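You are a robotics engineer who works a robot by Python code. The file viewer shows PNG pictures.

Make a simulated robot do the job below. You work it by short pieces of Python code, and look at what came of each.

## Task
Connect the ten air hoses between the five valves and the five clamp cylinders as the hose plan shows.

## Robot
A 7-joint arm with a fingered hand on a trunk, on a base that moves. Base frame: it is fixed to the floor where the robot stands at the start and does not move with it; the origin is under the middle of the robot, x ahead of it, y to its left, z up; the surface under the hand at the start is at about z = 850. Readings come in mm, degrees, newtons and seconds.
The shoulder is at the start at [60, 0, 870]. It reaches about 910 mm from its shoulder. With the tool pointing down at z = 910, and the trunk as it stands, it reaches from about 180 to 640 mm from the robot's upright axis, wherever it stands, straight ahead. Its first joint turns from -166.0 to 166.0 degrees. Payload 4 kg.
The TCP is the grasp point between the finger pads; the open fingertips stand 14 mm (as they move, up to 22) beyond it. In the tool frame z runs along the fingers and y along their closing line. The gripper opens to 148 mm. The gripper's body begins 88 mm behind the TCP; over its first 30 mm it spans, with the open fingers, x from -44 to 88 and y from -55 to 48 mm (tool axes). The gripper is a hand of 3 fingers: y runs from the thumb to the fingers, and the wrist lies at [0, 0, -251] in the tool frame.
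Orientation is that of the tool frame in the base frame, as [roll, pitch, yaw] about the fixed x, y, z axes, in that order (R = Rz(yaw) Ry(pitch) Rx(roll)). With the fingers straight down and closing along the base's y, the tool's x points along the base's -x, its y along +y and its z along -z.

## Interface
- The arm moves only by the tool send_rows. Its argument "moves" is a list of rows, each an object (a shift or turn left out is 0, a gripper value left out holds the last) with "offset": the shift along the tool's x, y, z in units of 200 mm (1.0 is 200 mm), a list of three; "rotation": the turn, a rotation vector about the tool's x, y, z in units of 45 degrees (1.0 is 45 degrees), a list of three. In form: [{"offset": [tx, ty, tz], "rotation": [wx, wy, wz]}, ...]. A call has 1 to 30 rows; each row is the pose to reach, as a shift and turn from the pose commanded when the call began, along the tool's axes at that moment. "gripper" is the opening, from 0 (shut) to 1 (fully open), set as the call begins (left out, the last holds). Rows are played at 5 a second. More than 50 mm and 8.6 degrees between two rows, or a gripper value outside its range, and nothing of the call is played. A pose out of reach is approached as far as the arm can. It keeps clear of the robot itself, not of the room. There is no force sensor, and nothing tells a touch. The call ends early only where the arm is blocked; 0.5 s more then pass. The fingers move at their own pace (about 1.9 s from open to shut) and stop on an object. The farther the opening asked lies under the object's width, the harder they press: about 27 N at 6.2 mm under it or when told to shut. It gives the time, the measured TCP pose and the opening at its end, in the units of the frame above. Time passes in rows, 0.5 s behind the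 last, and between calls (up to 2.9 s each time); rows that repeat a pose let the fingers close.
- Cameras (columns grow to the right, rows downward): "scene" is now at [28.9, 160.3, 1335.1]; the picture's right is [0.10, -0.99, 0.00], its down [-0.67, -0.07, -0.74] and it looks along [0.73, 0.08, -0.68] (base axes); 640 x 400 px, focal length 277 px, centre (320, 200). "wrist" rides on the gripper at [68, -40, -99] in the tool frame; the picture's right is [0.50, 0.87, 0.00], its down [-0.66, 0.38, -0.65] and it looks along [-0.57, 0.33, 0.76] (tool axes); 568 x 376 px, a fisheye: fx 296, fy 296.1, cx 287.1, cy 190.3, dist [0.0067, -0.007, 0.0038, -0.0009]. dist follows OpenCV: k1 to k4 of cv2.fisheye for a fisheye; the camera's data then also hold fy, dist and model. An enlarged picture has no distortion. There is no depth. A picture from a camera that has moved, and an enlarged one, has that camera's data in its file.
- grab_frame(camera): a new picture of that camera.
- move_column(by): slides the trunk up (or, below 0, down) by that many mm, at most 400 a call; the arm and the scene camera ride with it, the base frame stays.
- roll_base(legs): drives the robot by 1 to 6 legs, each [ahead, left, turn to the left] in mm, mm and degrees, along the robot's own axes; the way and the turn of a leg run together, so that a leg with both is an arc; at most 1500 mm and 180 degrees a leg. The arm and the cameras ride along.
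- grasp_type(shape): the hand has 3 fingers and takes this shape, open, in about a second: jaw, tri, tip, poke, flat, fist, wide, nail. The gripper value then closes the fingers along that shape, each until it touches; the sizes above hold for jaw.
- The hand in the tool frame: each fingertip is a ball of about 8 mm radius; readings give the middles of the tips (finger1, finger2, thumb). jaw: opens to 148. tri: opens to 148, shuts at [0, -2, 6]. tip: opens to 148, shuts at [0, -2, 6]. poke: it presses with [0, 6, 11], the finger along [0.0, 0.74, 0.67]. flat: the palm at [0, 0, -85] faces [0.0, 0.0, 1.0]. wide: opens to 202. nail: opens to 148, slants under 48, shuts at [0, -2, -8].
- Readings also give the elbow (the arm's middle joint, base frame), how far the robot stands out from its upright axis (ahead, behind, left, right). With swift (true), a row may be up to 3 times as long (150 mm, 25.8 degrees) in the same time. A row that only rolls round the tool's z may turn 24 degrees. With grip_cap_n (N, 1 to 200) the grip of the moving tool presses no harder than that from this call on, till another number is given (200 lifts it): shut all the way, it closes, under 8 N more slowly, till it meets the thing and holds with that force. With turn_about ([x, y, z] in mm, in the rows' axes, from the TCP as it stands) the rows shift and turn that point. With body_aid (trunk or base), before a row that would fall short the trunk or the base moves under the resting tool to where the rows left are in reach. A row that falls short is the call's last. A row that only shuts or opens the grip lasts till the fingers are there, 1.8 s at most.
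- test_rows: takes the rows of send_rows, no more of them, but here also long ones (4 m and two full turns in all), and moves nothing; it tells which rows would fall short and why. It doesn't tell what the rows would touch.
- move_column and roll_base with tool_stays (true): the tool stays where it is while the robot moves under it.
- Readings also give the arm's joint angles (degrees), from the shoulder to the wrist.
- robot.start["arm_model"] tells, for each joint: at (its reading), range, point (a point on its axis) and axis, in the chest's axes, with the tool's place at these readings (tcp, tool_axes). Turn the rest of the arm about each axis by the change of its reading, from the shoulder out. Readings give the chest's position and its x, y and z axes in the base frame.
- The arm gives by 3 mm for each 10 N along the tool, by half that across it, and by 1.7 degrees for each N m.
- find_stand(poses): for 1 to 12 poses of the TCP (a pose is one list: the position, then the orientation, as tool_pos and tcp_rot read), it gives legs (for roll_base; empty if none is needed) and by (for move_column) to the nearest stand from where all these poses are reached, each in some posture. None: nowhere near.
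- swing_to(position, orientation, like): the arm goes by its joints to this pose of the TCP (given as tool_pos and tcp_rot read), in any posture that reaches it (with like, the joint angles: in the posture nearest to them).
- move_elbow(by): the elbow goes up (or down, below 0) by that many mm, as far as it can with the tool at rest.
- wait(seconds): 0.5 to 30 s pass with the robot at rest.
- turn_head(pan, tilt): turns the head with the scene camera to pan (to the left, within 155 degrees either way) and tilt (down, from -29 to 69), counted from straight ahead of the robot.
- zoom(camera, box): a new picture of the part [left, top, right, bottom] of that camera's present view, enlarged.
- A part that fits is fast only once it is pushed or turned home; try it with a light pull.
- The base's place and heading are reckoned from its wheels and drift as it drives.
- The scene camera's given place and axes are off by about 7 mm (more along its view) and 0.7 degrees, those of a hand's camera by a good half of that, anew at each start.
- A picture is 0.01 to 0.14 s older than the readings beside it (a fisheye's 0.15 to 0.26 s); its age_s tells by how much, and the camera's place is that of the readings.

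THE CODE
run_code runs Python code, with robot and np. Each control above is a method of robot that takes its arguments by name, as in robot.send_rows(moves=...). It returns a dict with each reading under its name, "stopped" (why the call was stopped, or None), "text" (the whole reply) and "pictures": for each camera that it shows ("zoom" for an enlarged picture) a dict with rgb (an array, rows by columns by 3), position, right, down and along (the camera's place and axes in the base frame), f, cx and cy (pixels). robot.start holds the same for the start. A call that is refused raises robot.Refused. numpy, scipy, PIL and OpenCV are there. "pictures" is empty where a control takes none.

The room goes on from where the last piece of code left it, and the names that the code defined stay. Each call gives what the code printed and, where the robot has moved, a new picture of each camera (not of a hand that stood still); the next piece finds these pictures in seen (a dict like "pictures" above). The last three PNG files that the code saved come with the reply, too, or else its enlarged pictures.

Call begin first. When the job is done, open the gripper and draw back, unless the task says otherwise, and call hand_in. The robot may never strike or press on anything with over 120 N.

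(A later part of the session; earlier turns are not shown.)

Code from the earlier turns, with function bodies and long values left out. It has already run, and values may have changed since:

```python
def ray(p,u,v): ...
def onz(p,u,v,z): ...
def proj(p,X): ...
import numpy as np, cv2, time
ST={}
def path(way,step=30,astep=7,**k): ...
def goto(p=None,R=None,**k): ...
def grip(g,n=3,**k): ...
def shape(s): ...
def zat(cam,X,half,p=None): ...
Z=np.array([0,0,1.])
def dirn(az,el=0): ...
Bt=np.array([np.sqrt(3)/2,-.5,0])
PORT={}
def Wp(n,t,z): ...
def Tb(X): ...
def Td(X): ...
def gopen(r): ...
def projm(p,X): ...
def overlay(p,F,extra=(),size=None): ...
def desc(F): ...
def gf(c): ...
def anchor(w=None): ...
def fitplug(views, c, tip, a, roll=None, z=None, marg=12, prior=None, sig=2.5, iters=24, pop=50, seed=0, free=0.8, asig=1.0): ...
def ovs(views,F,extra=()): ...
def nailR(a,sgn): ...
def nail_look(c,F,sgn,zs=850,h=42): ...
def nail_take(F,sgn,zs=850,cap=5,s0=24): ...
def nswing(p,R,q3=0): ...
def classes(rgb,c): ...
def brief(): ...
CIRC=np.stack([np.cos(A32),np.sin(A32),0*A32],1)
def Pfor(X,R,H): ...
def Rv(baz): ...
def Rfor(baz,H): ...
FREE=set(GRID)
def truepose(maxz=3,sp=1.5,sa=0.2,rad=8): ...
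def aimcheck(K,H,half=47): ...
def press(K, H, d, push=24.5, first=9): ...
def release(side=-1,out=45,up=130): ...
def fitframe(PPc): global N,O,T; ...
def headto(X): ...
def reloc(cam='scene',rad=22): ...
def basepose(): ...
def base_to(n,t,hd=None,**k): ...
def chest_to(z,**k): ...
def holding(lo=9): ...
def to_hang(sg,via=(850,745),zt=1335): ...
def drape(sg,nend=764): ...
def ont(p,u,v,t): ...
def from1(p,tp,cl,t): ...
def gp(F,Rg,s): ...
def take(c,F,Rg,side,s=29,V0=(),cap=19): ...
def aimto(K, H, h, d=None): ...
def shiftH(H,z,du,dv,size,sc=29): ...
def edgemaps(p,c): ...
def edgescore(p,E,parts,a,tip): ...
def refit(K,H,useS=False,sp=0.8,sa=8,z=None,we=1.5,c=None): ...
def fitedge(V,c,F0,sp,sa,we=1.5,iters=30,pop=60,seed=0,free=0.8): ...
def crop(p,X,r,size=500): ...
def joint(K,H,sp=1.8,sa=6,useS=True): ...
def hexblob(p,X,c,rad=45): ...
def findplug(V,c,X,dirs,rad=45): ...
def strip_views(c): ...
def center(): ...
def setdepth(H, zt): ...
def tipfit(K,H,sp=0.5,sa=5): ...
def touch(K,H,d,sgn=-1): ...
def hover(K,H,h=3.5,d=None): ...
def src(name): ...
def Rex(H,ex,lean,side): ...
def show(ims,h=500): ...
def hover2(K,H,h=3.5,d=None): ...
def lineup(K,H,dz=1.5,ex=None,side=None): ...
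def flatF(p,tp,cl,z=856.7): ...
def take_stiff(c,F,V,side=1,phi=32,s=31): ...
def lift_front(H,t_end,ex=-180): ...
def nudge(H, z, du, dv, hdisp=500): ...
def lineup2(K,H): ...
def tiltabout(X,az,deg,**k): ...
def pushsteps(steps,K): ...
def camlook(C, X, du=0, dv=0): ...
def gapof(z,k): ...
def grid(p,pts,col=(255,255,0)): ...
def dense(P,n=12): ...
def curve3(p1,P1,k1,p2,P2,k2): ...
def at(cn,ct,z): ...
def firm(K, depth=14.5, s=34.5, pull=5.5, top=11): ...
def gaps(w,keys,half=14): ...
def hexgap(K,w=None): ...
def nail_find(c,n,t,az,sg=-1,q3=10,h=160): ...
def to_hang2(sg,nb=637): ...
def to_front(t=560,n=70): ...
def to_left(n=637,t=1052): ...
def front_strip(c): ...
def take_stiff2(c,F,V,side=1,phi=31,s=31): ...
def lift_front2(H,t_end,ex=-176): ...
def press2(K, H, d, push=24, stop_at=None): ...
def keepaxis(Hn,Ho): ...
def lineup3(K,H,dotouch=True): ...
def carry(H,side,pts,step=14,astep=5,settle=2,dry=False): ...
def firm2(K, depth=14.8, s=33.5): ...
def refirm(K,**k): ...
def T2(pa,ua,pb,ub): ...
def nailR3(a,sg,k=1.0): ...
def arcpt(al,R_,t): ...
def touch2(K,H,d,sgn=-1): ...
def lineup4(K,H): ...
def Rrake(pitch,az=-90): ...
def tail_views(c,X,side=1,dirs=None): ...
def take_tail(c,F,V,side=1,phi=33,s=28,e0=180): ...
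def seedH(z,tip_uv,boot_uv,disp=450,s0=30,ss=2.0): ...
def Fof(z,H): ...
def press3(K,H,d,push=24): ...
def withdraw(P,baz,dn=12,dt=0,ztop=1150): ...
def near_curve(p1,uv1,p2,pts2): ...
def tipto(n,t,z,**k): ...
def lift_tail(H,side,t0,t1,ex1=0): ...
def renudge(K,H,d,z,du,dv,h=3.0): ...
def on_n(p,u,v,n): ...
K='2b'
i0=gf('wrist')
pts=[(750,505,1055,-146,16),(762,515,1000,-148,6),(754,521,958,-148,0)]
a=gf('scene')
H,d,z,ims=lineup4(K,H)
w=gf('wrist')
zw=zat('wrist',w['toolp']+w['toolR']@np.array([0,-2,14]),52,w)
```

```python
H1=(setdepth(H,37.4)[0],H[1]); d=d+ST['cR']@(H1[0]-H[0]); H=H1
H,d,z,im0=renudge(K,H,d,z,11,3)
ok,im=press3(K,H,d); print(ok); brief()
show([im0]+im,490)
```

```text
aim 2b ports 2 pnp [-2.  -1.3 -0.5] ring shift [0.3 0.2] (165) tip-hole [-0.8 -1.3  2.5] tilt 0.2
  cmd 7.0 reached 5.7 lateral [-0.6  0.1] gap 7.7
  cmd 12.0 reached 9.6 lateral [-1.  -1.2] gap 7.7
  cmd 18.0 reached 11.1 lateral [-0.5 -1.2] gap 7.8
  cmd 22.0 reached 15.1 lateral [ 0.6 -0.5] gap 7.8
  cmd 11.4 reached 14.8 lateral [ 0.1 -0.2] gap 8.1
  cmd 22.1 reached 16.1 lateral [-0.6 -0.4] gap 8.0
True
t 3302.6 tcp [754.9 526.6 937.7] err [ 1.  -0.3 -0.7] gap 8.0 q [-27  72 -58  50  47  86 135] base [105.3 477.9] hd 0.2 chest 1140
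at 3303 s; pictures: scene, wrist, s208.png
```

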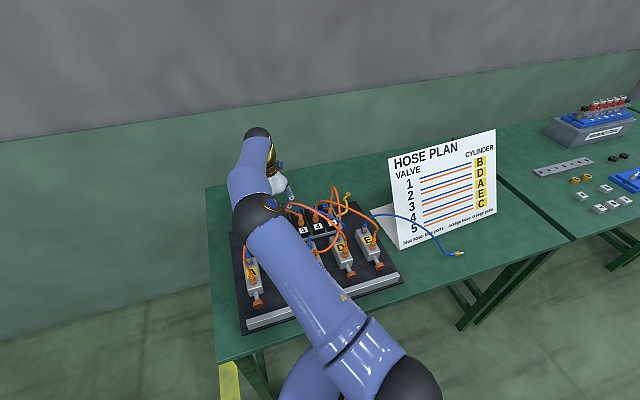

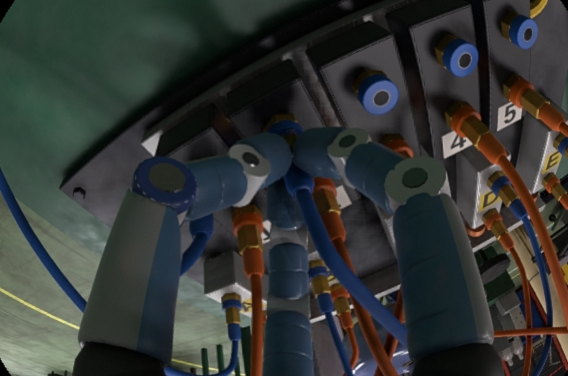

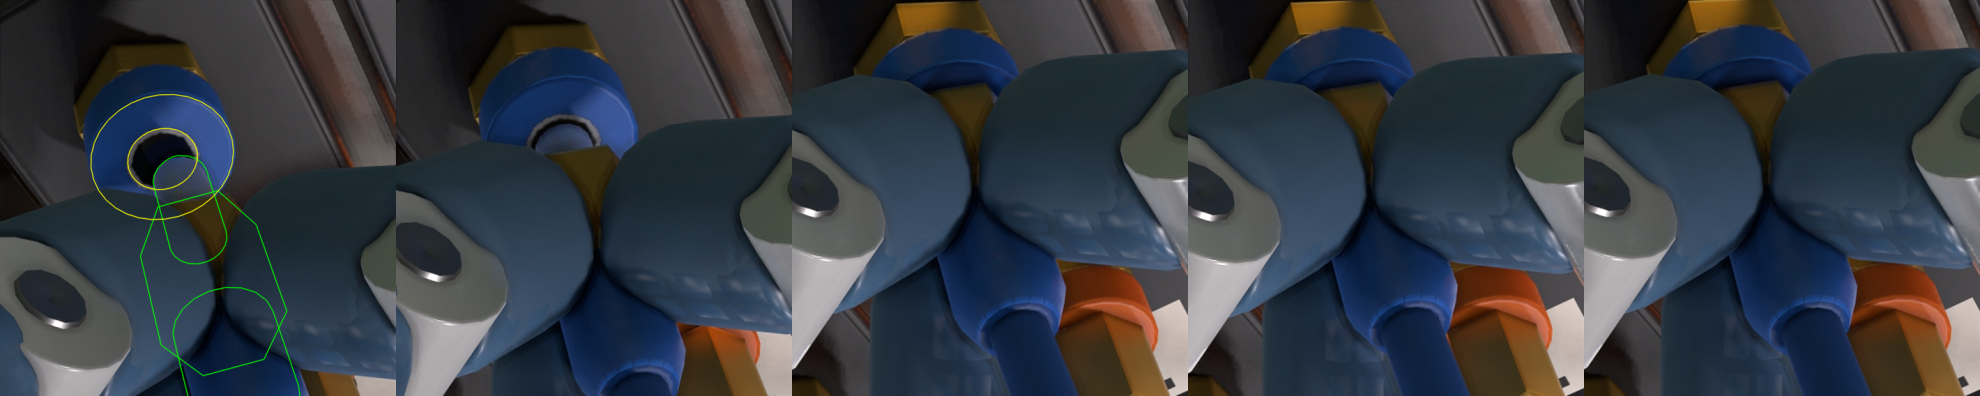

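```python
FREE.discard(K)
im=refirm(K); brief()
withdraw(PORT[K],0,16,-4)
w=gf('wrist'); show(im+[w],450)
```

```text
centre by [ 0.9  2.4 -1.2] ports 2
  5.0 moved 1.5 force ~11 7.7
  11.2 moved 2.3 force ~30 8.6
t 3315.3 tcp [750.1 524.3 938.7] err [-0.   0.   1.5] gap 24.9 q [-32  65 -57  68  53  73 125] base [105.4 478. ] hd 0.2 chest 1141 
t 3318.7 tcp [ 764.8  519.  1077. ] err [-1.3 -1.3 -0.2] gap 24.9 q [-26  58 -59  50  47  90 133] base [105.3 477.9] hd 0.2 chest 1141
at 3319 s; pictures: scene, wrist, s209.png
```

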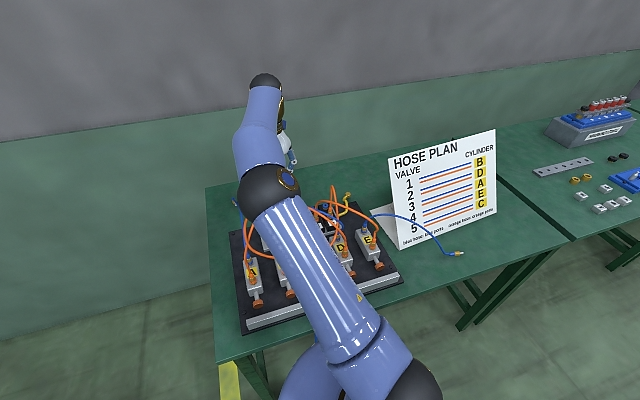

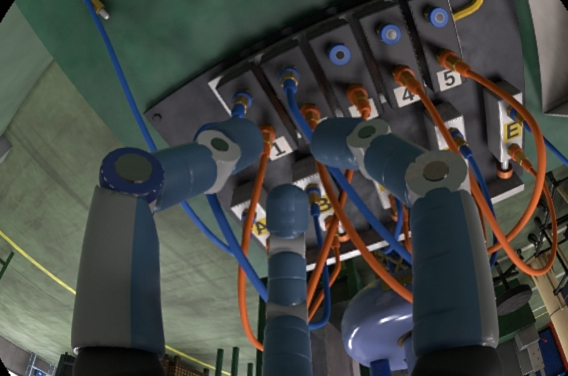

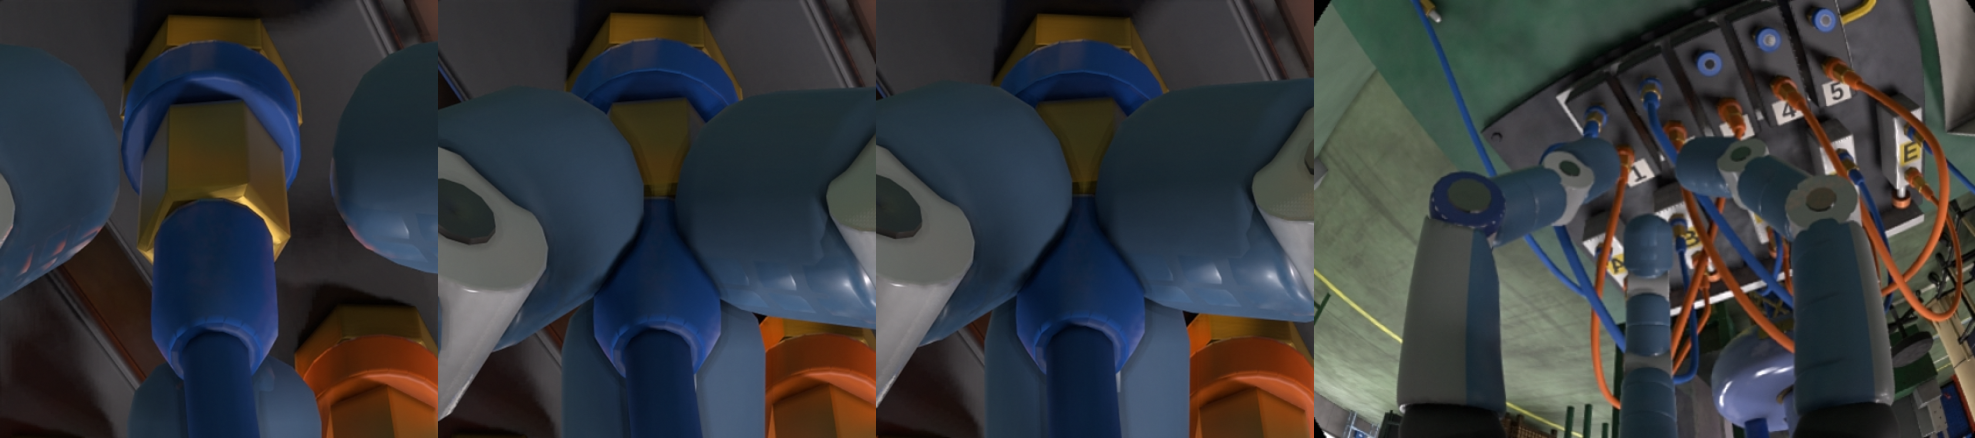

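```python
path([(Wp(735,510,1165),None),(Wp(600,470,1230),Rv(30)),(Wp(460,430,1230),Rv(110))],step=25)
base_to(-30,200,0)
nswing(Wp(300,60,1180),Rv(120),q3=15)
p=reloc(); brief()
z0=zat('scene',Wp(620,430,980),85,p)
p=headto(Wp(480,100,880)); w=gf('wrist'); show([z0,w],600)
```

```text
t 3327.0 tcp [ 334.   149.3 1230.4] err [0. 0. 0.] gap 24.5 q [-60 -22 -52 107 -17  87  21] base [-21.5 195.1] hd 0.8 chest 1141 
like [ 45.4 -11.2  14.4 115.7   2.9  75.2 -31.3] 0.0
t 3330.0 tcp [ 300.    60.  1180.9] err [0. 0. 0.] gap 24.5 q [ 42 -11  12 115   2  75 -30] base [-21.3 195.4] hd 0.8 chest 1140 
no ports seen
t 3330.0 tcp [ 300.    60.  1180.9] err [0. 0. 0.] gap 24.5 q [ 42 -11  12 115   2  75 -30] base [-21.3 195.4] hd 0.8 chest 1140
at 3333 s; pictures: scene, wrist, s210.png
```

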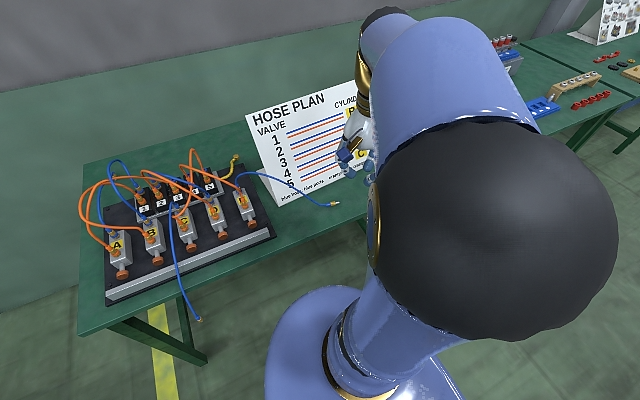

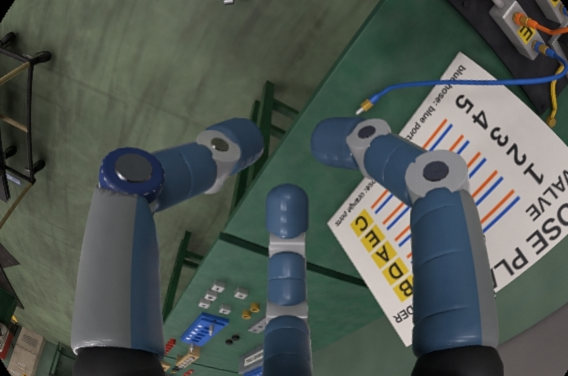

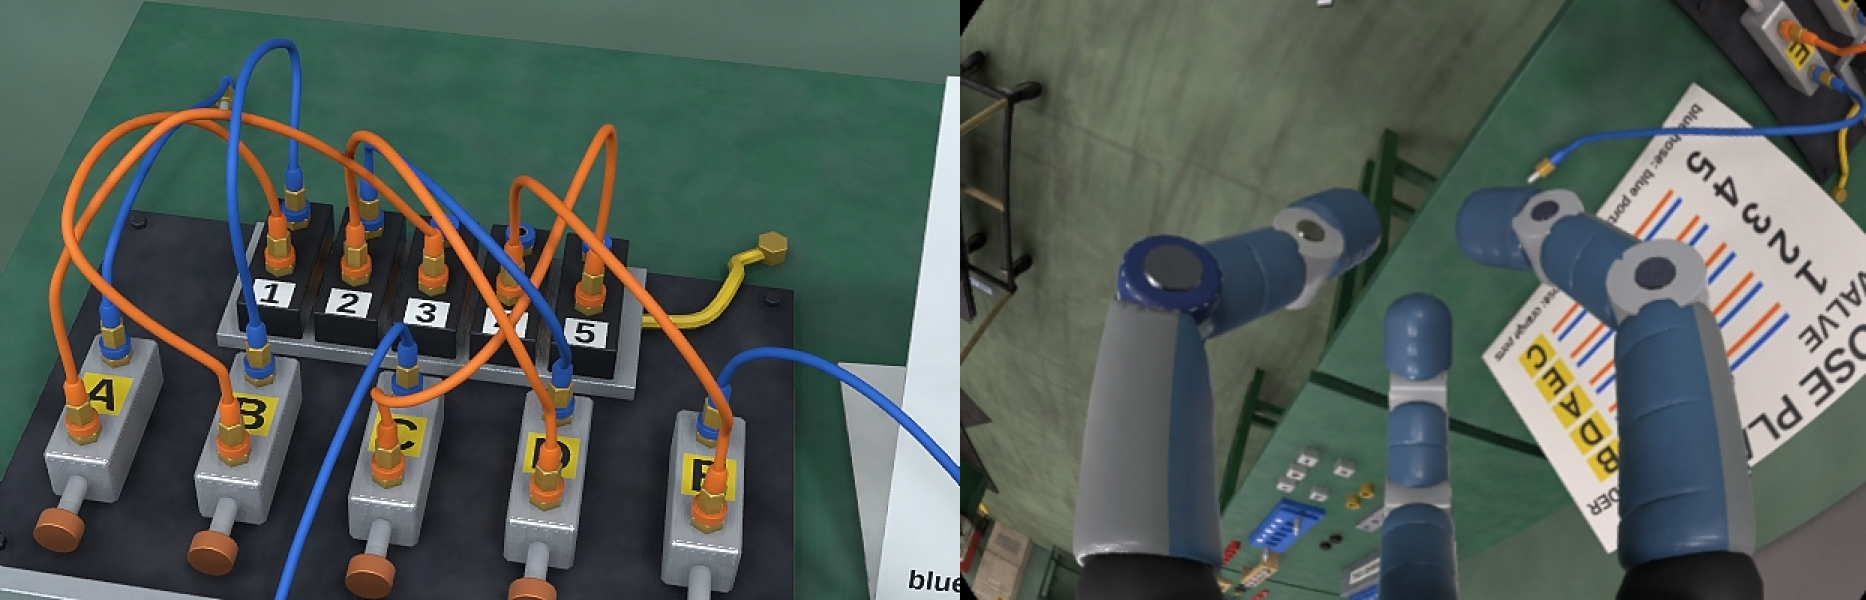

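```python
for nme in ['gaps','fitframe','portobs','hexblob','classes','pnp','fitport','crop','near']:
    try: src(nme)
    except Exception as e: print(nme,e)
print(Tb(onz(w,366,105,857)),Tb(onz(w,358,114,857)),Tb(onz(w,378,94,857)))
```

```text
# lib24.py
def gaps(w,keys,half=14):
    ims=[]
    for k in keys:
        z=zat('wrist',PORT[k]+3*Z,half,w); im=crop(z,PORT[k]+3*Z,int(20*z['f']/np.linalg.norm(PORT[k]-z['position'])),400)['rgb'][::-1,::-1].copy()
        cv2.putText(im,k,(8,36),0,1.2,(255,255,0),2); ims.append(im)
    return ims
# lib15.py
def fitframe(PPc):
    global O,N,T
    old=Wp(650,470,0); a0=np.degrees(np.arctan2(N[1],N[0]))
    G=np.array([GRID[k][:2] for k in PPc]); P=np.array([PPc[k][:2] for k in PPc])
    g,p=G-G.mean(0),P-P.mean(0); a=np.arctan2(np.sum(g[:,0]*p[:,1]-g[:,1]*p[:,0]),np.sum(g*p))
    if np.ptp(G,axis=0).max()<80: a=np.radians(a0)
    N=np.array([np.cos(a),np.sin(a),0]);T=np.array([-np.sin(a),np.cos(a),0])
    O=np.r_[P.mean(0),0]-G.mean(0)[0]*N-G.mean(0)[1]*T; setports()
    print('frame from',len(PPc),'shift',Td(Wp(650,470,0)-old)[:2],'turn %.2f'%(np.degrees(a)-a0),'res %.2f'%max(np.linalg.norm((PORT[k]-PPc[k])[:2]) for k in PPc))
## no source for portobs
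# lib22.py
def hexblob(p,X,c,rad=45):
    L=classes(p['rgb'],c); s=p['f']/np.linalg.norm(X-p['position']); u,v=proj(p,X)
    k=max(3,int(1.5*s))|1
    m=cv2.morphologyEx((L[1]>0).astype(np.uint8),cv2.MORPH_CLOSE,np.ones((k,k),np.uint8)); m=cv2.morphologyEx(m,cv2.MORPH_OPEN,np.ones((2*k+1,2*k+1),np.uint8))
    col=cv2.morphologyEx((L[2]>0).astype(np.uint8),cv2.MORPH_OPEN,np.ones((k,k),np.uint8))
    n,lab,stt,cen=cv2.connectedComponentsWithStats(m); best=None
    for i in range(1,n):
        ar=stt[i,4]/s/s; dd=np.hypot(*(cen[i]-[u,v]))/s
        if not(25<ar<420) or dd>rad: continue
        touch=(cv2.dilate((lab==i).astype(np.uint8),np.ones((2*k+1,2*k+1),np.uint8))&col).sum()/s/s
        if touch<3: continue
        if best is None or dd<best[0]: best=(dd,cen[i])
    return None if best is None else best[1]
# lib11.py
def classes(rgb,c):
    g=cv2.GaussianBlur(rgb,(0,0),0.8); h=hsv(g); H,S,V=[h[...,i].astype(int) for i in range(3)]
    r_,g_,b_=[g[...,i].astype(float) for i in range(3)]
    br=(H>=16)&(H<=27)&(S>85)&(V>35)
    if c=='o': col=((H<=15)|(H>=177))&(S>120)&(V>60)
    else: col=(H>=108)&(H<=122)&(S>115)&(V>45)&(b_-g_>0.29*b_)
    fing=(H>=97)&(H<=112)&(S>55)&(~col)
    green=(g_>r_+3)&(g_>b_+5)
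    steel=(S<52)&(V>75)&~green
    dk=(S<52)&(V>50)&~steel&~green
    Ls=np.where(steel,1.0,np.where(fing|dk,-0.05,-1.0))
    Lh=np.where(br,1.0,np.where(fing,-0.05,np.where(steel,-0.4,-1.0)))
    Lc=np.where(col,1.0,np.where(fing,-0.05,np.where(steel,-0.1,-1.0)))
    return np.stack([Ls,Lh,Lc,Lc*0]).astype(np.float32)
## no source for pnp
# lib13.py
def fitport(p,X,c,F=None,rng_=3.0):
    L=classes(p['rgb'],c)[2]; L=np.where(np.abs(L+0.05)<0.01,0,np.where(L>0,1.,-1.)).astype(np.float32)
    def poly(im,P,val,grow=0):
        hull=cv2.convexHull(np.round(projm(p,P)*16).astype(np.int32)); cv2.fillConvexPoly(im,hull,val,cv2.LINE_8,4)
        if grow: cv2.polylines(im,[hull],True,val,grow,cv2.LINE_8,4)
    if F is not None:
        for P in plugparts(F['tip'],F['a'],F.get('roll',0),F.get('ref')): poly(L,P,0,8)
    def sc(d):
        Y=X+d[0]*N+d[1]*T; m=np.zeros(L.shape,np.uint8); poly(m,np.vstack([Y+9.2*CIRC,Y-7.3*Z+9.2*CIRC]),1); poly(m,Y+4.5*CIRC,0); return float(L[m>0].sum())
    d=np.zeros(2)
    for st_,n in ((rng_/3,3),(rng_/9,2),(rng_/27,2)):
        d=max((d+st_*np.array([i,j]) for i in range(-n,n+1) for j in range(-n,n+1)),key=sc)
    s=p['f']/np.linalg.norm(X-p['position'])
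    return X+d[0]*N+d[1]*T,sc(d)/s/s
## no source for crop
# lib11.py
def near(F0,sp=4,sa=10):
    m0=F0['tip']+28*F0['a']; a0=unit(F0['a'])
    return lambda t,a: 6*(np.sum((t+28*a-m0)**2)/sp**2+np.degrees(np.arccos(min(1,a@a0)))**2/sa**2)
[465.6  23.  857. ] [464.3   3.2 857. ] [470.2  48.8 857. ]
at 3333 s; pictures: none, as the robot has not moved
```

```python
def seated(p,k,rad=16,X0=None):
    X=PORT[k] if X0 is None else X0; c=k[1]; L=classes(p['rgb'],c); s=p['f']/np.linalg.norm(X-p['position'])
    Hh,Ww=L.shape[1:]; lab=np.zeros((Hh,Ww),np.uint8)
    def cyl(r,z0,z1,val):
        P=np.vstack([X+z0*Z+r*CIRC,X+z1*Z+r*CIRC]); cv2.fillConvexPoly(lab,cv2.convexHull(np.round(projm(p,P)*16).astype(np.int32)),val,cv2.LINE_8,4)
    cyl(9.5,-13,-7.3,1); cyl(9.2,-7.3,0,2); cyl(6.7,0,16,1); cyl(5.5,16,29,2)
    ys,xs=np.nonzero(lab)
    if len(xs)<50: return None
    x0,x1,y0,y1=xs.min(),xs.max()+1,ys.min(),ys.max()+1; R_=int(rad*s)
    if x0<1 or y0<1 or x1>Ww-1 or y1>Hh-1: return None
    a0,a1,b0,b1=max(0,x0-R_),min(Ww,x1+R_),max(0,y0-R_),min(Hh,y1+R_); S=0
    for v in (1,2):
        S=S+cv2.matchTemplate(np.where(L[v]>0,1,-1).astype(np.float32)[b0:b1,a0:a1],(lab[y0:y1,x0:x1]==v).astype(np.float32),cv2.TM_CCORR)
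    S=cv2.GaussianBlur(S,(0,0),1.0); j,i=np.unravel_index(S.argmax(),S.shape); q=S[j,i]/len(xs)
    u,v=proj(p,X); return (u+a0+i-x0,v+b0+j-y0),q
def reloc2(keys=('Ao','Bo','Co','Do','Eo','Ab','Bb','Cb','Db','Eb','1o','2o','3o','4o','5o','1b','2b'),rad=18,verbose=False):
    p=headto(Wp(620,470,916)); PPc={}; left=[k for k in keys if k not in FREE]; Q={}
    for cen in [Wp(580,610,920),Wp(580,470,920),Wp(580,335,920),Wp(720,520,920),Wp(720,400,920)]:
        z=zat('scene',cen,42,p)
        for k in list(left):
            r=seated(z,k,rad)
            if r is None: continue
            if r[1]>0.55 and r[1]>Q.get(k,0):
                o,dv=ray(z,*r[0]); PPc[k]=o+dv*(916-o[2])/dv[2]; Q[k]=r[1]
    if len(PPc)<2: print('too few plugs seen',Q); return p
    D={k:Td(PPc[k]-PORT[k])[:2] for k in PPc}; med=np.median(list(D.values()),0)
    if verbose: print({k:(D[k].round(1).tolist(),round(float(Q[k]),2)) for k in D})
    fitframe({k:PPc[k] for k in PPc if np.linalg.norm(D[k]-med)<6}); return p
p=reloc2(verbose=True); p=reloc2(verbose=True); brief()
```

```text
{'Ao': ([2.8, -2.9], 0.8), 'Bo': ([2.8, -3.0], 0.79), 'Ab': ([3.2, -3.4], 0.67), 'Bb': ([1.9, -3.4], 0.68), 'Co': ([1.7, -3.3], 0.8), 'Do': ([0.7, -3.5], 0.81), 'Eo': ([0.2, -3.5], 0.81), '1o': ([2.2, -4.1], 0.84), '2o': ([2.2, -4.2], 0.85), '3o': ([1.5, -4.3], 0.84), '1b': ([3.2, -5.1], 0.6), '5o': ([1.7, -5.2], 0.8)}
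frame from 12 shift [ 1.7 -4. ] turn -0.45 res 1.11
{'Ao': ([0.0, 0.6], 0.8), 'Bo': ([0.1, 0.2], 0.79), 'Ab': ([0.1, 0.2], 0.67), 'Bb': ([0.1, 0.2], 0.69), 'Co': ([0.1, 0.2], 0.8), 'Do': ([0.2, -0.3], 0.8), 'Eo': ([0.2, -0.3], 0.81), '1o': ([0.2, 0.2], 0.81), '2o': ([0.1, 0.2], 0.86), '3o': ([0.1, 0.2], 0.85), '1b': ([0.2, -0.3], 0.61), '5o': ([1.0, -0.7], 0.81)}
frame from 12 shift [0.2 0. ] turn 0.01 res 1.02
t 3330.0 tcp [ 301.1   61.3 1180.9] err [0. 0. 0.] gap 24.5 q [ 42 -11  12 115   2  75 -30] base [-21.2 194.2] hd 1.3 chest 1140
at 3335 s; pictures: scene, wrist, 4576_zoom.png, 4577_zoom.png, 4578_zoom.png
```

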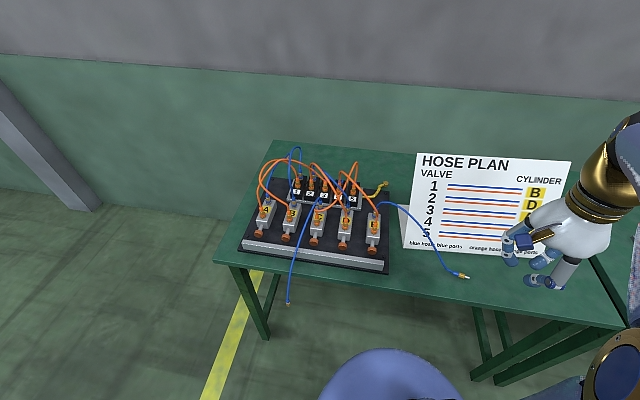

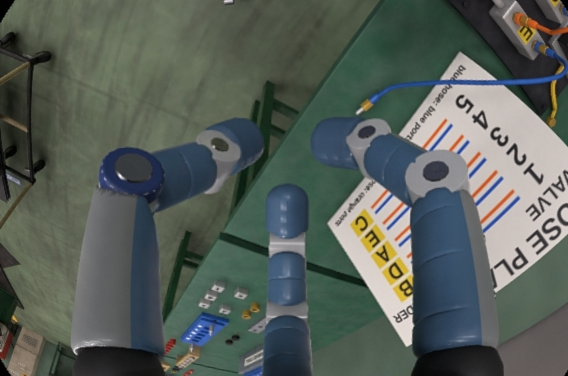

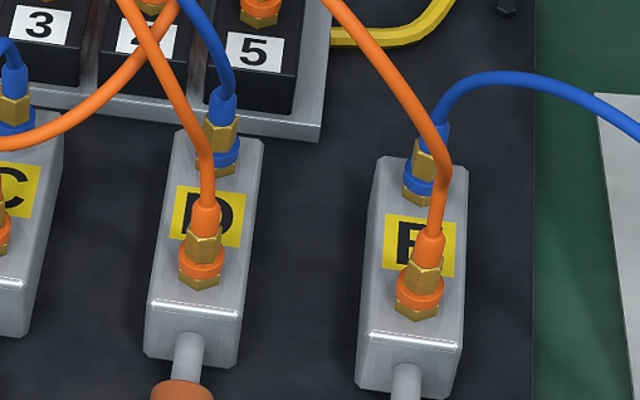

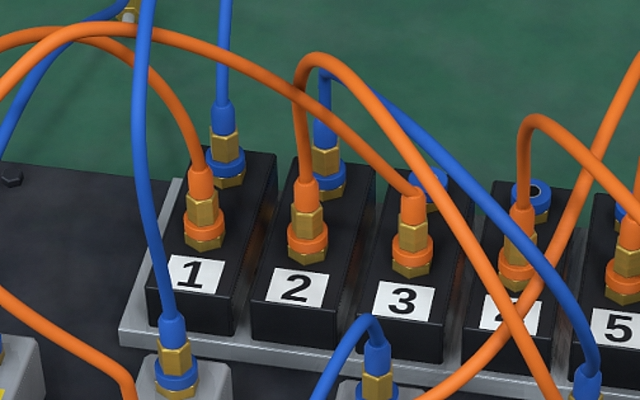

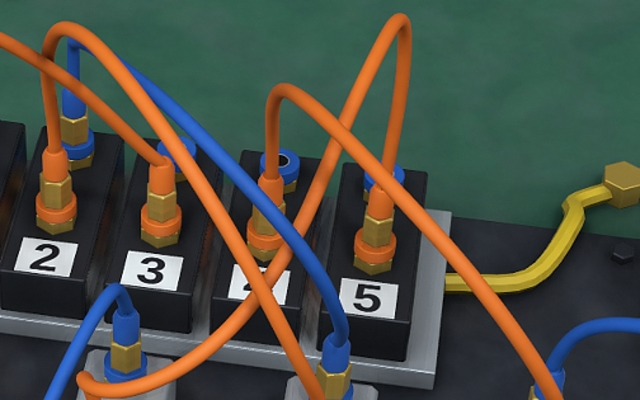

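```python
F=dict(tip=Wp(466,3,856.7),a=dirn(83)); sg=1; Rn=nailR(F['a'],sg); X=F['tip']+23*F['a']
shape('nail'); grip(gopen(22),grip_cap_n=5); chest_to(1020,tool_stays=True)
goto(X+120*Z+22*Rn@Bt,Rn,settle=2)
w=anchor(); z=zat('wrist',X,60,w); F=fitplug([z],'b',F['tip'],F['a'],z=856.7,sig=6); print(desc(F)); i0=overlay(z,F)
F,im0=nail_look('b',F,sg,h=50); brief(); show([i0,im0,gf('wrist')],450)
```

```text
tip [462.8   5.7 856.7] hosedir az,el [77.2  0. ] score 567
tip [465.4   5.1 856.7] hosedir az,el [78.7  0. ] score 412
t 3344.8 tcp [446.5  33.9 908.5] err [-1.3  0.8 -0.4] gap 28.5 q [ 36  22  16 105  -7  54 -63] base [-21.2 194.2] hd 1.3 chest 1020
at 3345 s; pictures: scene, wrist, s211.png
```

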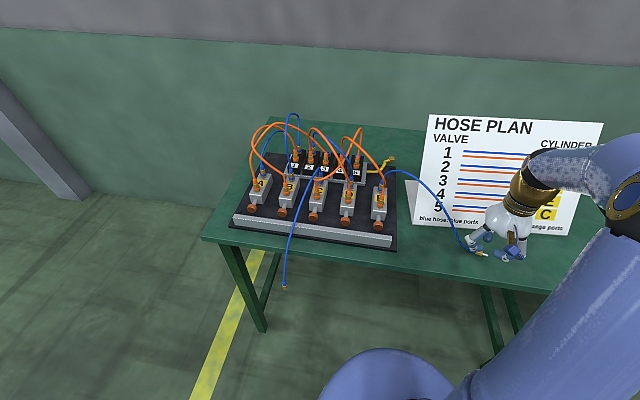

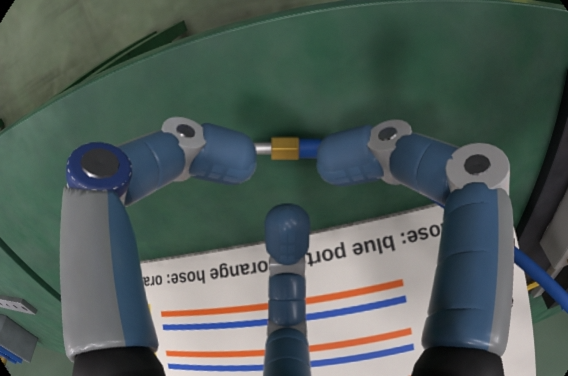

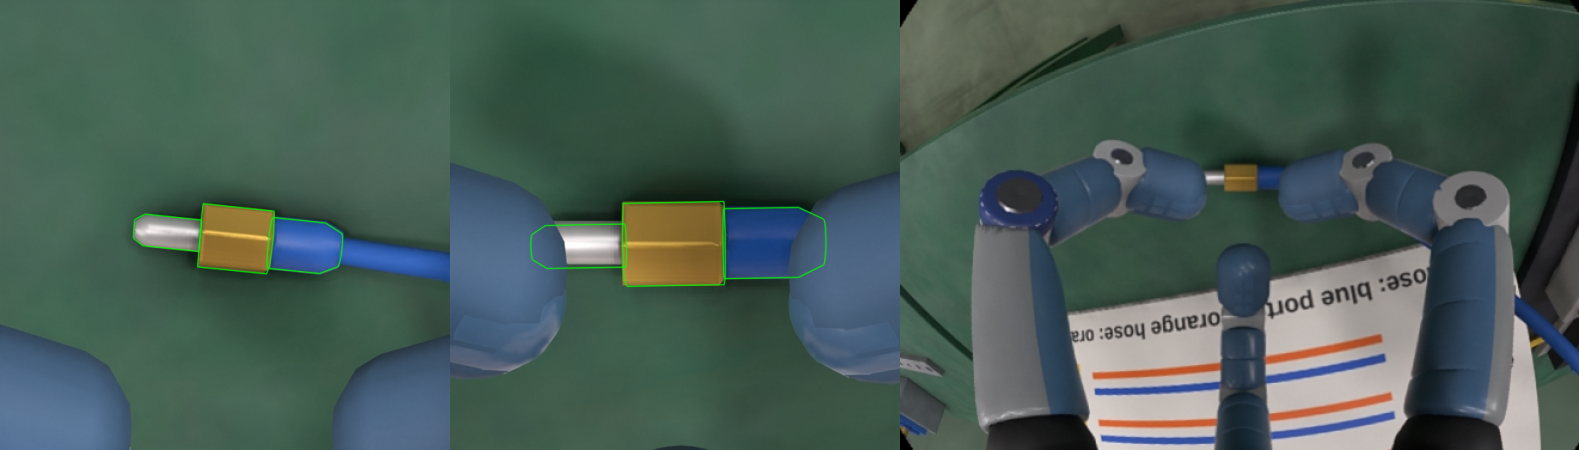

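```python
ok,im=nail_take(F,sg); print(ok); holding(); grip(0,3,grip_cap_n=9)
way=[(Wp(410,75,890),nailR(dirn(58),sg)),(Wp(350,150,890),nailR(dirn(35),sg)),(Wp(320,225,880),nailR(dirn(15),sg)),(Wp(328,230,825),nailR(dirn(12),sg))]
path(way,step=12,astep=5,settle=2); holding(); brief(); i0=gf('wrist')
grip(gopen(30),6); goto(Wp(270,230,900),step=12); robot.wait(seconds=3)
shape('jaw'); grip(gopen(30),2,grip_cap_n=8)
base_to(-150,260,0); chest_to(860); goto(Wp(200,20,1000),Rv(120)); p=reloc2()
p=headto(Wp(360,200,780)); S1=zat('scene',Wp(380,190,790),60,p); show([i0,p,S1],430)
```

```text
gap 28.4 r [21.4 22.5 22.3] z [-8.6 -8.5 -8.2] tcp [463.7  30.3 849.3] err [-1.4  0.7  1.3]
gap 17.8 r [15.  15.4 16.8] z [-9.  -8.6 -9.3] tcp [464.7  30.9 874.4] err [-0.5  1.2  2.4]
True
t 3358.0 tcp [325.9 232.2 826.1] err [-2.1  2.2  1.1] gap 14.9 q [ 10  12  17 140  -7  29  32] base [-21.2 194.2] hd 1.3 chest 1020 
t 3371.5 tcp [137.9 289.4 899.7] err [0. 0. 0.] gap 44.1 q [ 11 -10  17 145   4  44  22] base [-151.9  260.8] hd -0.4 chest 1018 
frame from 12 shift [-1.1  0.7] turn -0.15 res 0.75
at 3380 s; pictures: scene, wrist, s212.png
```

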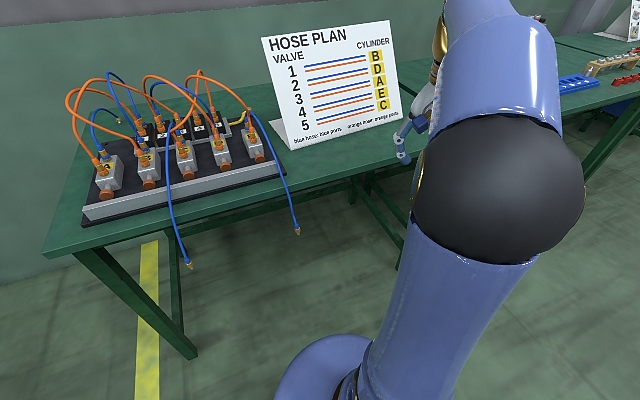

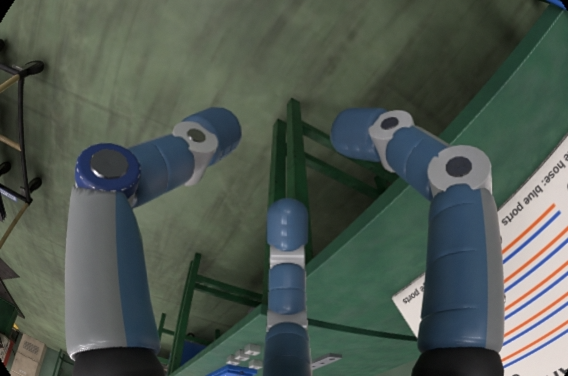

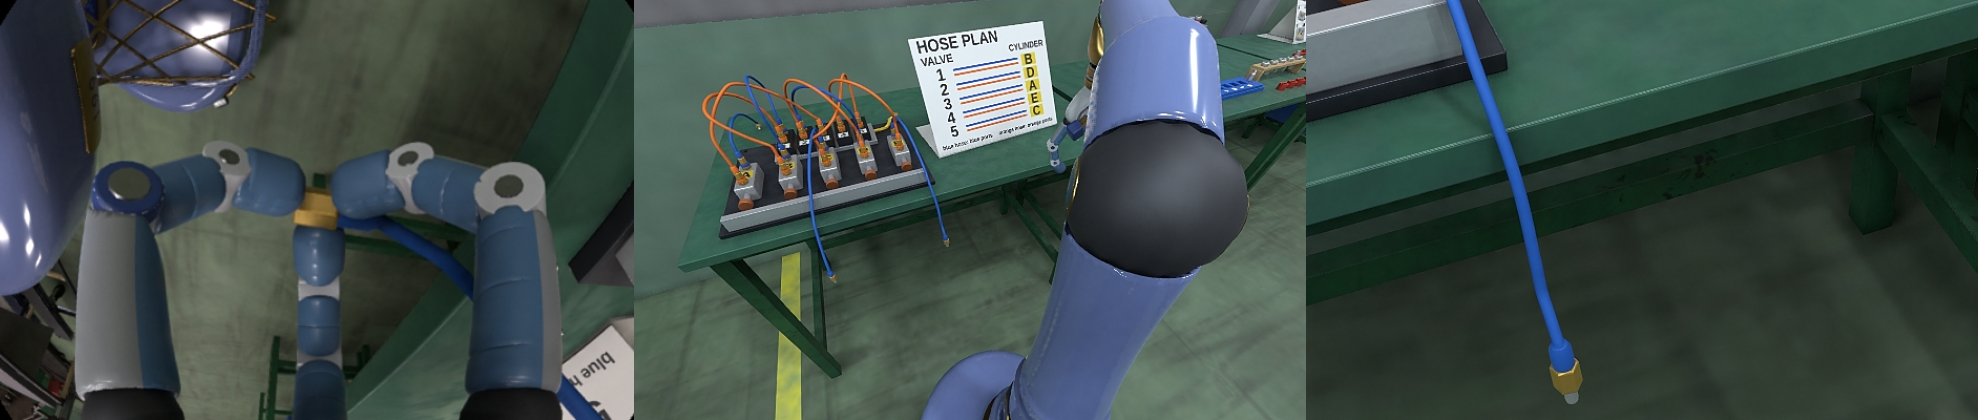

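```python
k=400/420; X=on_n(S1,260*k,378*k,340); x=Tb(X); print(x)
assert 320<x[0]<390 and 150<x[1]<600 and 620<x[2]<790
F,V,w=tail_views('b',X,dirs=[dirn(0,60),dirn(0,85)])
show(ovs(V,F)+[w],500)
```

```text
[340.  248.1 731.6]
hex at [357.3 243.  709.8] [0.1, 0.1]
tip [354.9 241.2 692.6] hosedir az,el [70.7 84.1] score 777
t 3387.2 tcp [296.2 233.1 778.4] err [-0.5  0.2  0.4] gap 44.7 q [ 15   3  11 127   1  35 -60] base [-149.9  257.8] hd -0.3 chest 864
at 3387 s; pictures: scene, wrist, s213.png
```

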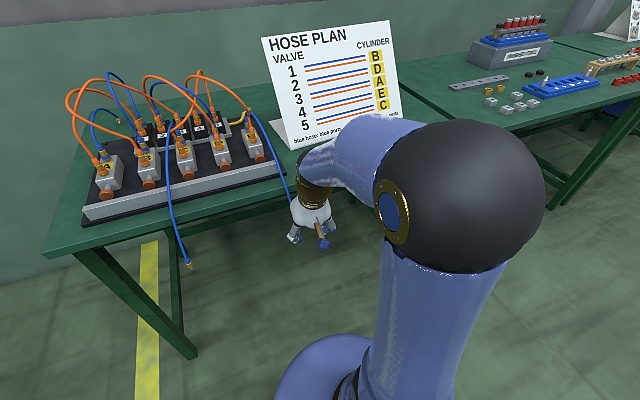

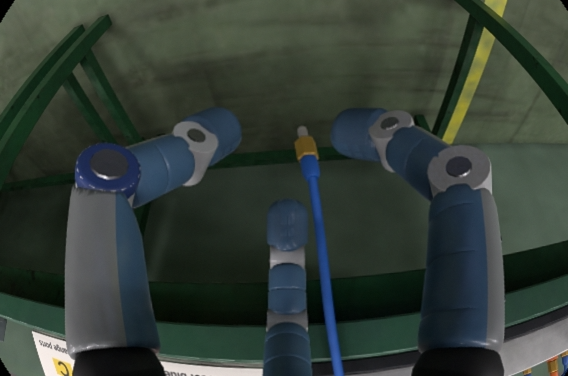

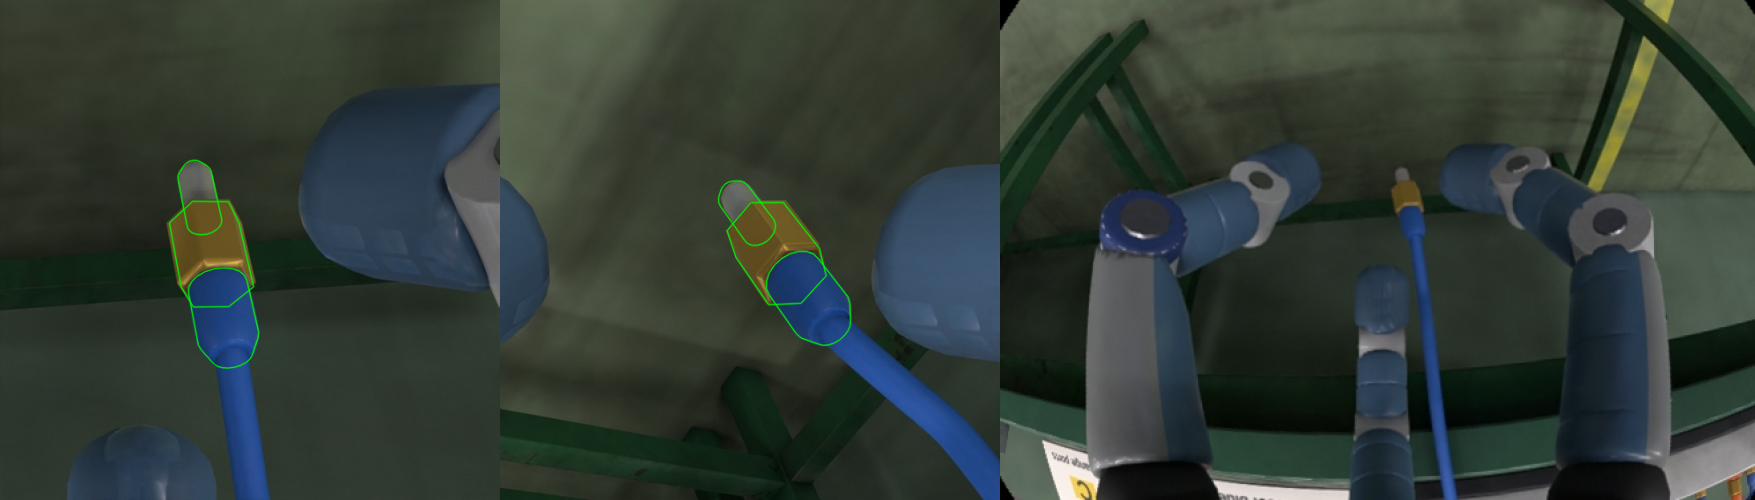

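```python
K='4b'
H,ims=take_tail('b',F,V,side=1,phi=26,s=28,e0=183)
show(ims+[gf('wrist')],500)
```

```text
tip [354.7 242.3 693.9] hosedir az,el [73.3 84.4] score 1147
gap 24.7 r [20.  20.4 19.2] z [5.9 6.3 5.7] tcp [352.3 245.1 727.8] err [-1.7 -0.4  0.3]
gap 10.1 r [10.9 12.2 10.2] z [5.1 4.9 4.8] tcp [352.2 245.1 727.9] err [-1.8 -0.3  0.3]
tip [359.8 241.9 694.7] hosedir az,el [145.9  78.3] score 180 | in tool [-0.3 -6.6 33.6] [0.025, 0.246, -0.969] phi 14.3
s [30.6 30.8 27. ] up [-3.8 -5.6 10.6] lat [  9.4 -10.9  -0.5] d [10.1 12.2 10.6]
t 3397.4 tcp [351.1 245.6 728.4] err [-2.9  0.2  0.8] gap 10.1 q [  1  12   2 128 -17  16  12] base [-149.9  257.8] hd -0.3 chest 863
at 3397 s; pictures: scene, wrist, s214.png
```

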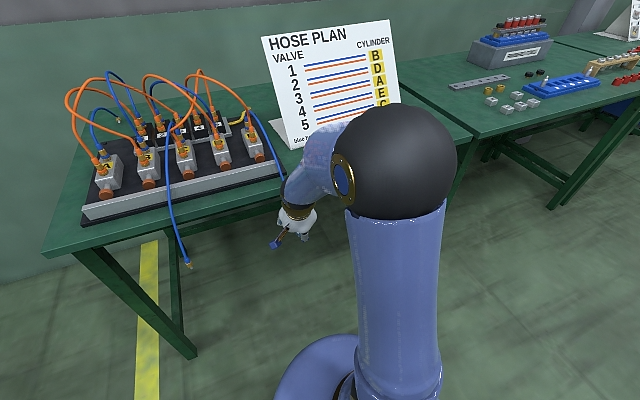

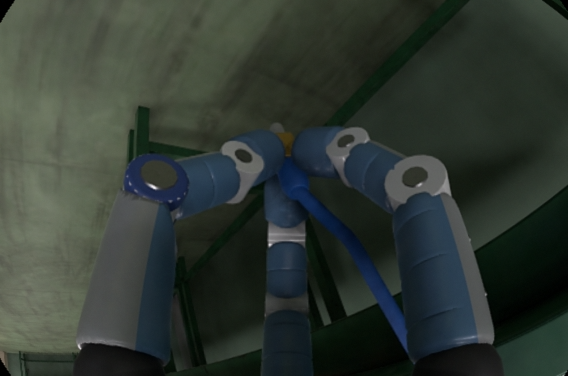

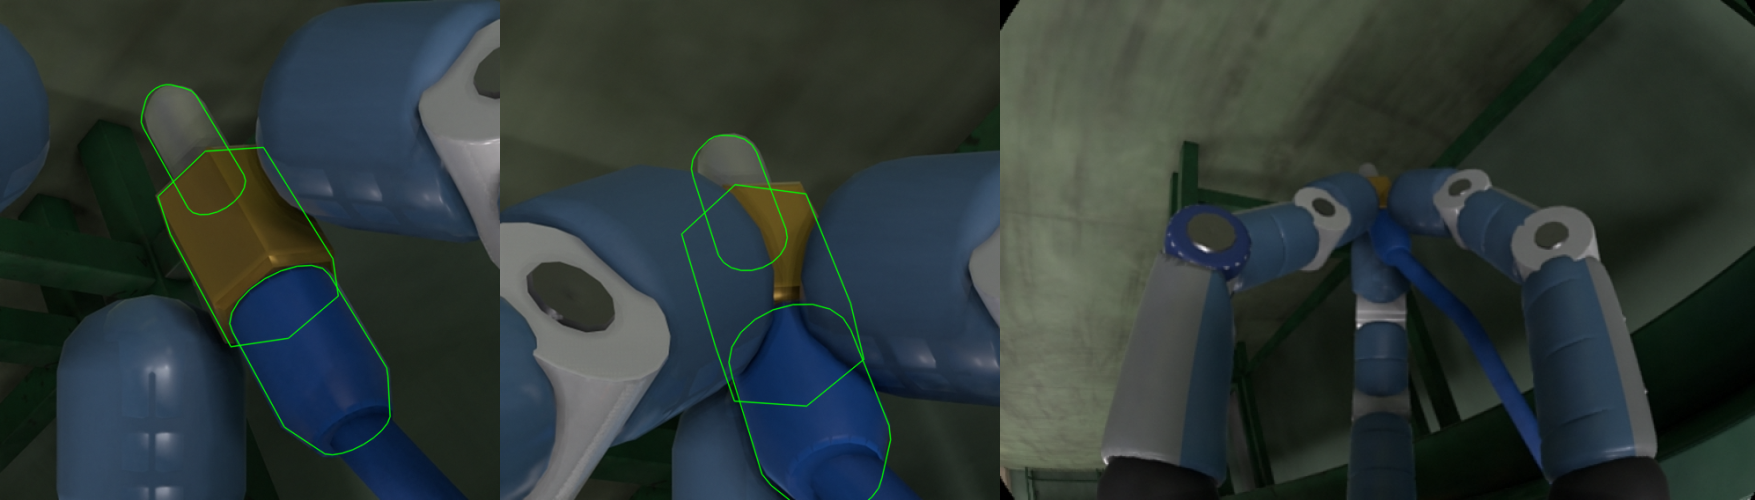

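```python
pts0=[(345,243,715,0,-4),(322,243,780,0,8),(315,243,870,3,20),(335,243,960,5,26)]
carry(H,1,pts0,dry=True); carry(H,1,pts0,step=14,astep=4)
chest_to(1140,tool_stays=True); holding(5)
carry(H,1,[(360,245,1050,8,26),(425,255,1110,8,24)],step=14,astep=4)
base_to(10,330,tool_stays=True); holding(5)
carry(H,1,[(480,285,1160,-10,24),(555,335,1165,-50,24)],step=12,astep=4)
base_to(105,400,tool_stays=True); holding(5)
p=reloc2(); z0=zat('scene',Wp(600,340,1060),85,p)
w=gf('wrist'); zw=zat('wrist',w['toolp']+w['toolR']@np.array([0,-2,14]),52,w)
show([z0,w,overlay(zw,Fof(zw,H))],450)
```

```text
every row is in reach
fingertips at the last pose, as now bent (base frame): [[254.0, 352.0, 987.0], [261.0, 333.0, 987.0], [243.0, 338.0, 990.0]]
t 3402.6 tcp [347.7 244.5 992.5] err [-0.6  0.9  0.9] gap 10.2 q [  8  26  11  56  -4 111  -3] base [-149.9  257.8] hd -0.3 chest 863 
t 3411.1 tcp [ 437.4  255.6 1144.1] err [ 0.3 -0.5  2.1] gap 9.5 q [ 6 42 12 51 -7 98 -4] base [-149.9  257.8] hd -0.3 chest 1137 
t 3415.9 tcp [ 445.2  253.8 1143. ] err [0. 0. 0.] gap 9.6 q [ 18  12  10  97  -3  81 -16] base [ 16.5 331.4] hd -0.7 chest 1137 
t 3420.2 tcp [ 561.3  325.8 1196.6] err [-1.1  0.6 -0.4] gap 8.7 q [ 6 27  4 65  6 94 47] base [ 16.4 331.4] hd -0.7 chest 1137 
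t 3423.7 tcp [ 562.   324.9 1197.3] err [0. 0. 0.] gap 8.7 q [14 13  1 86  6 89 35] base [104.  400.1] hd -0.9 chest 1137 
frame from 11 shift [ 4.  -0.7] turn -0.08 res 2.16
at 3425 s; pictures: scene, wrist, s215.png
```

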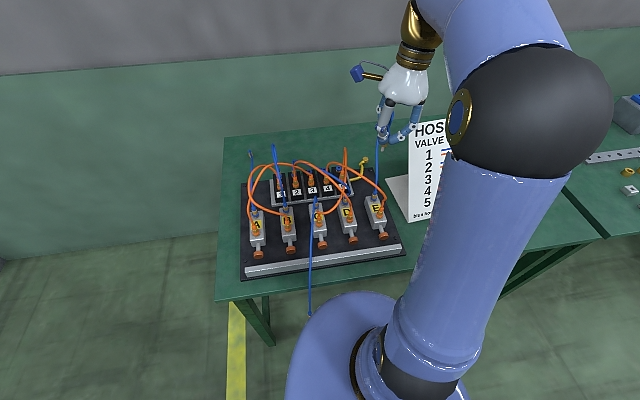

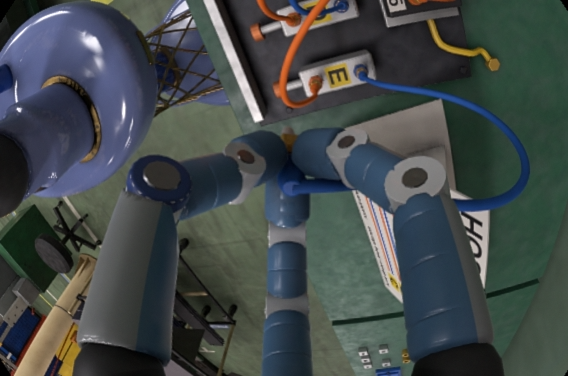

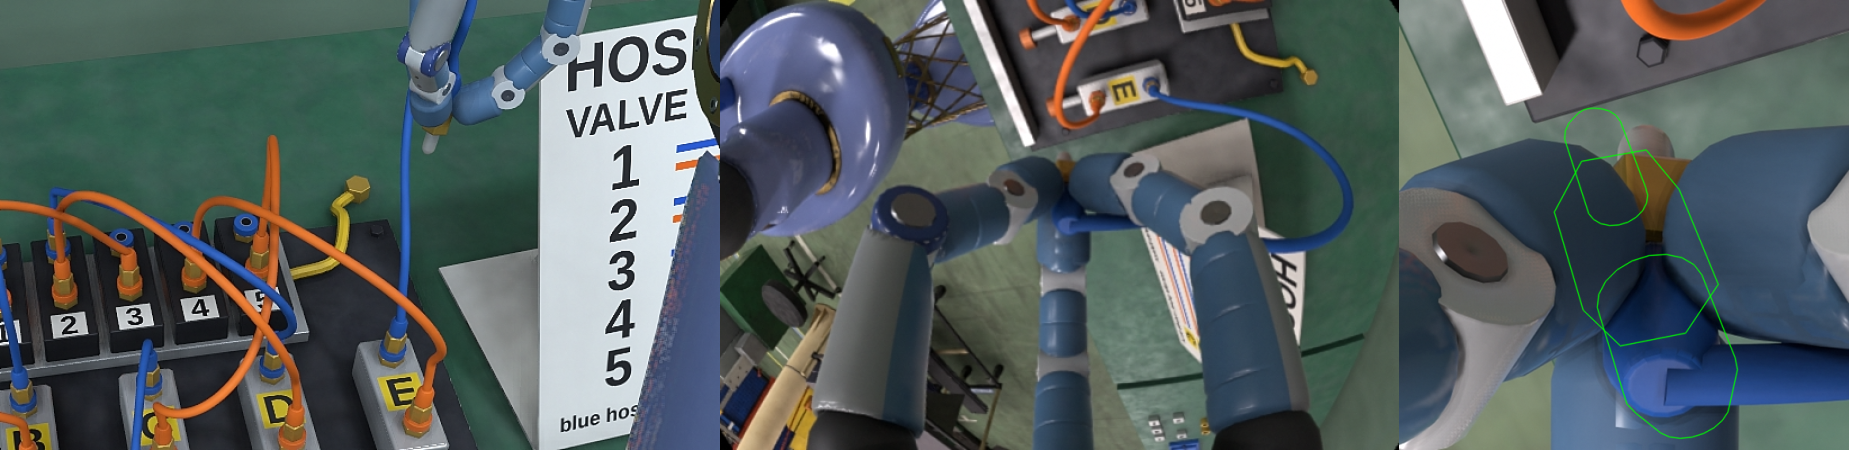

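```python
H=seedH(zw,(246,151),(263,383),450,s0=31)
H,i0=refit(K,H,z=zw,useS=True,sp=0.8,sa=3)
pts=[(590,365,1160,-90,16),(650,395,1135,-125,16),(710,410,1100,-142,14)]
carry(H,1,pts,dry=True); carry(H,1,pts,step=10,astep=4)
a=gf('scene'); show(i0+[gf('wrist'),a],400)
```

```text
seed [-0.5  1.  36.9] phi 2.0 [ 0.   0.  31.9  0.6  0.6] [-0.1  0.  -0.4  0.1  0.5  0.8  0.9]
refit tip [-0.9  1.3 37.1] moved [-0.4  0.3  0.3] turn 0.0 phi 2.1 score 389
every row is in reach
fingertips at the last pose, as now bent (base frame): [[569.0, 575.0, 1132.0], [555.0, 587.0, 1131.0], [571.0, 592.0, 1135.0]]
t 3431.4 tcp [ 704.2  407.  1137.8] err [0.1 1.2 1.3] gap 10.0 q [ -4  24  -7  81  11  64 135] base [100.  399.9] hd -0.8 chest 1137
at 3433 s; pictures: scene, wrist, s216.png
```

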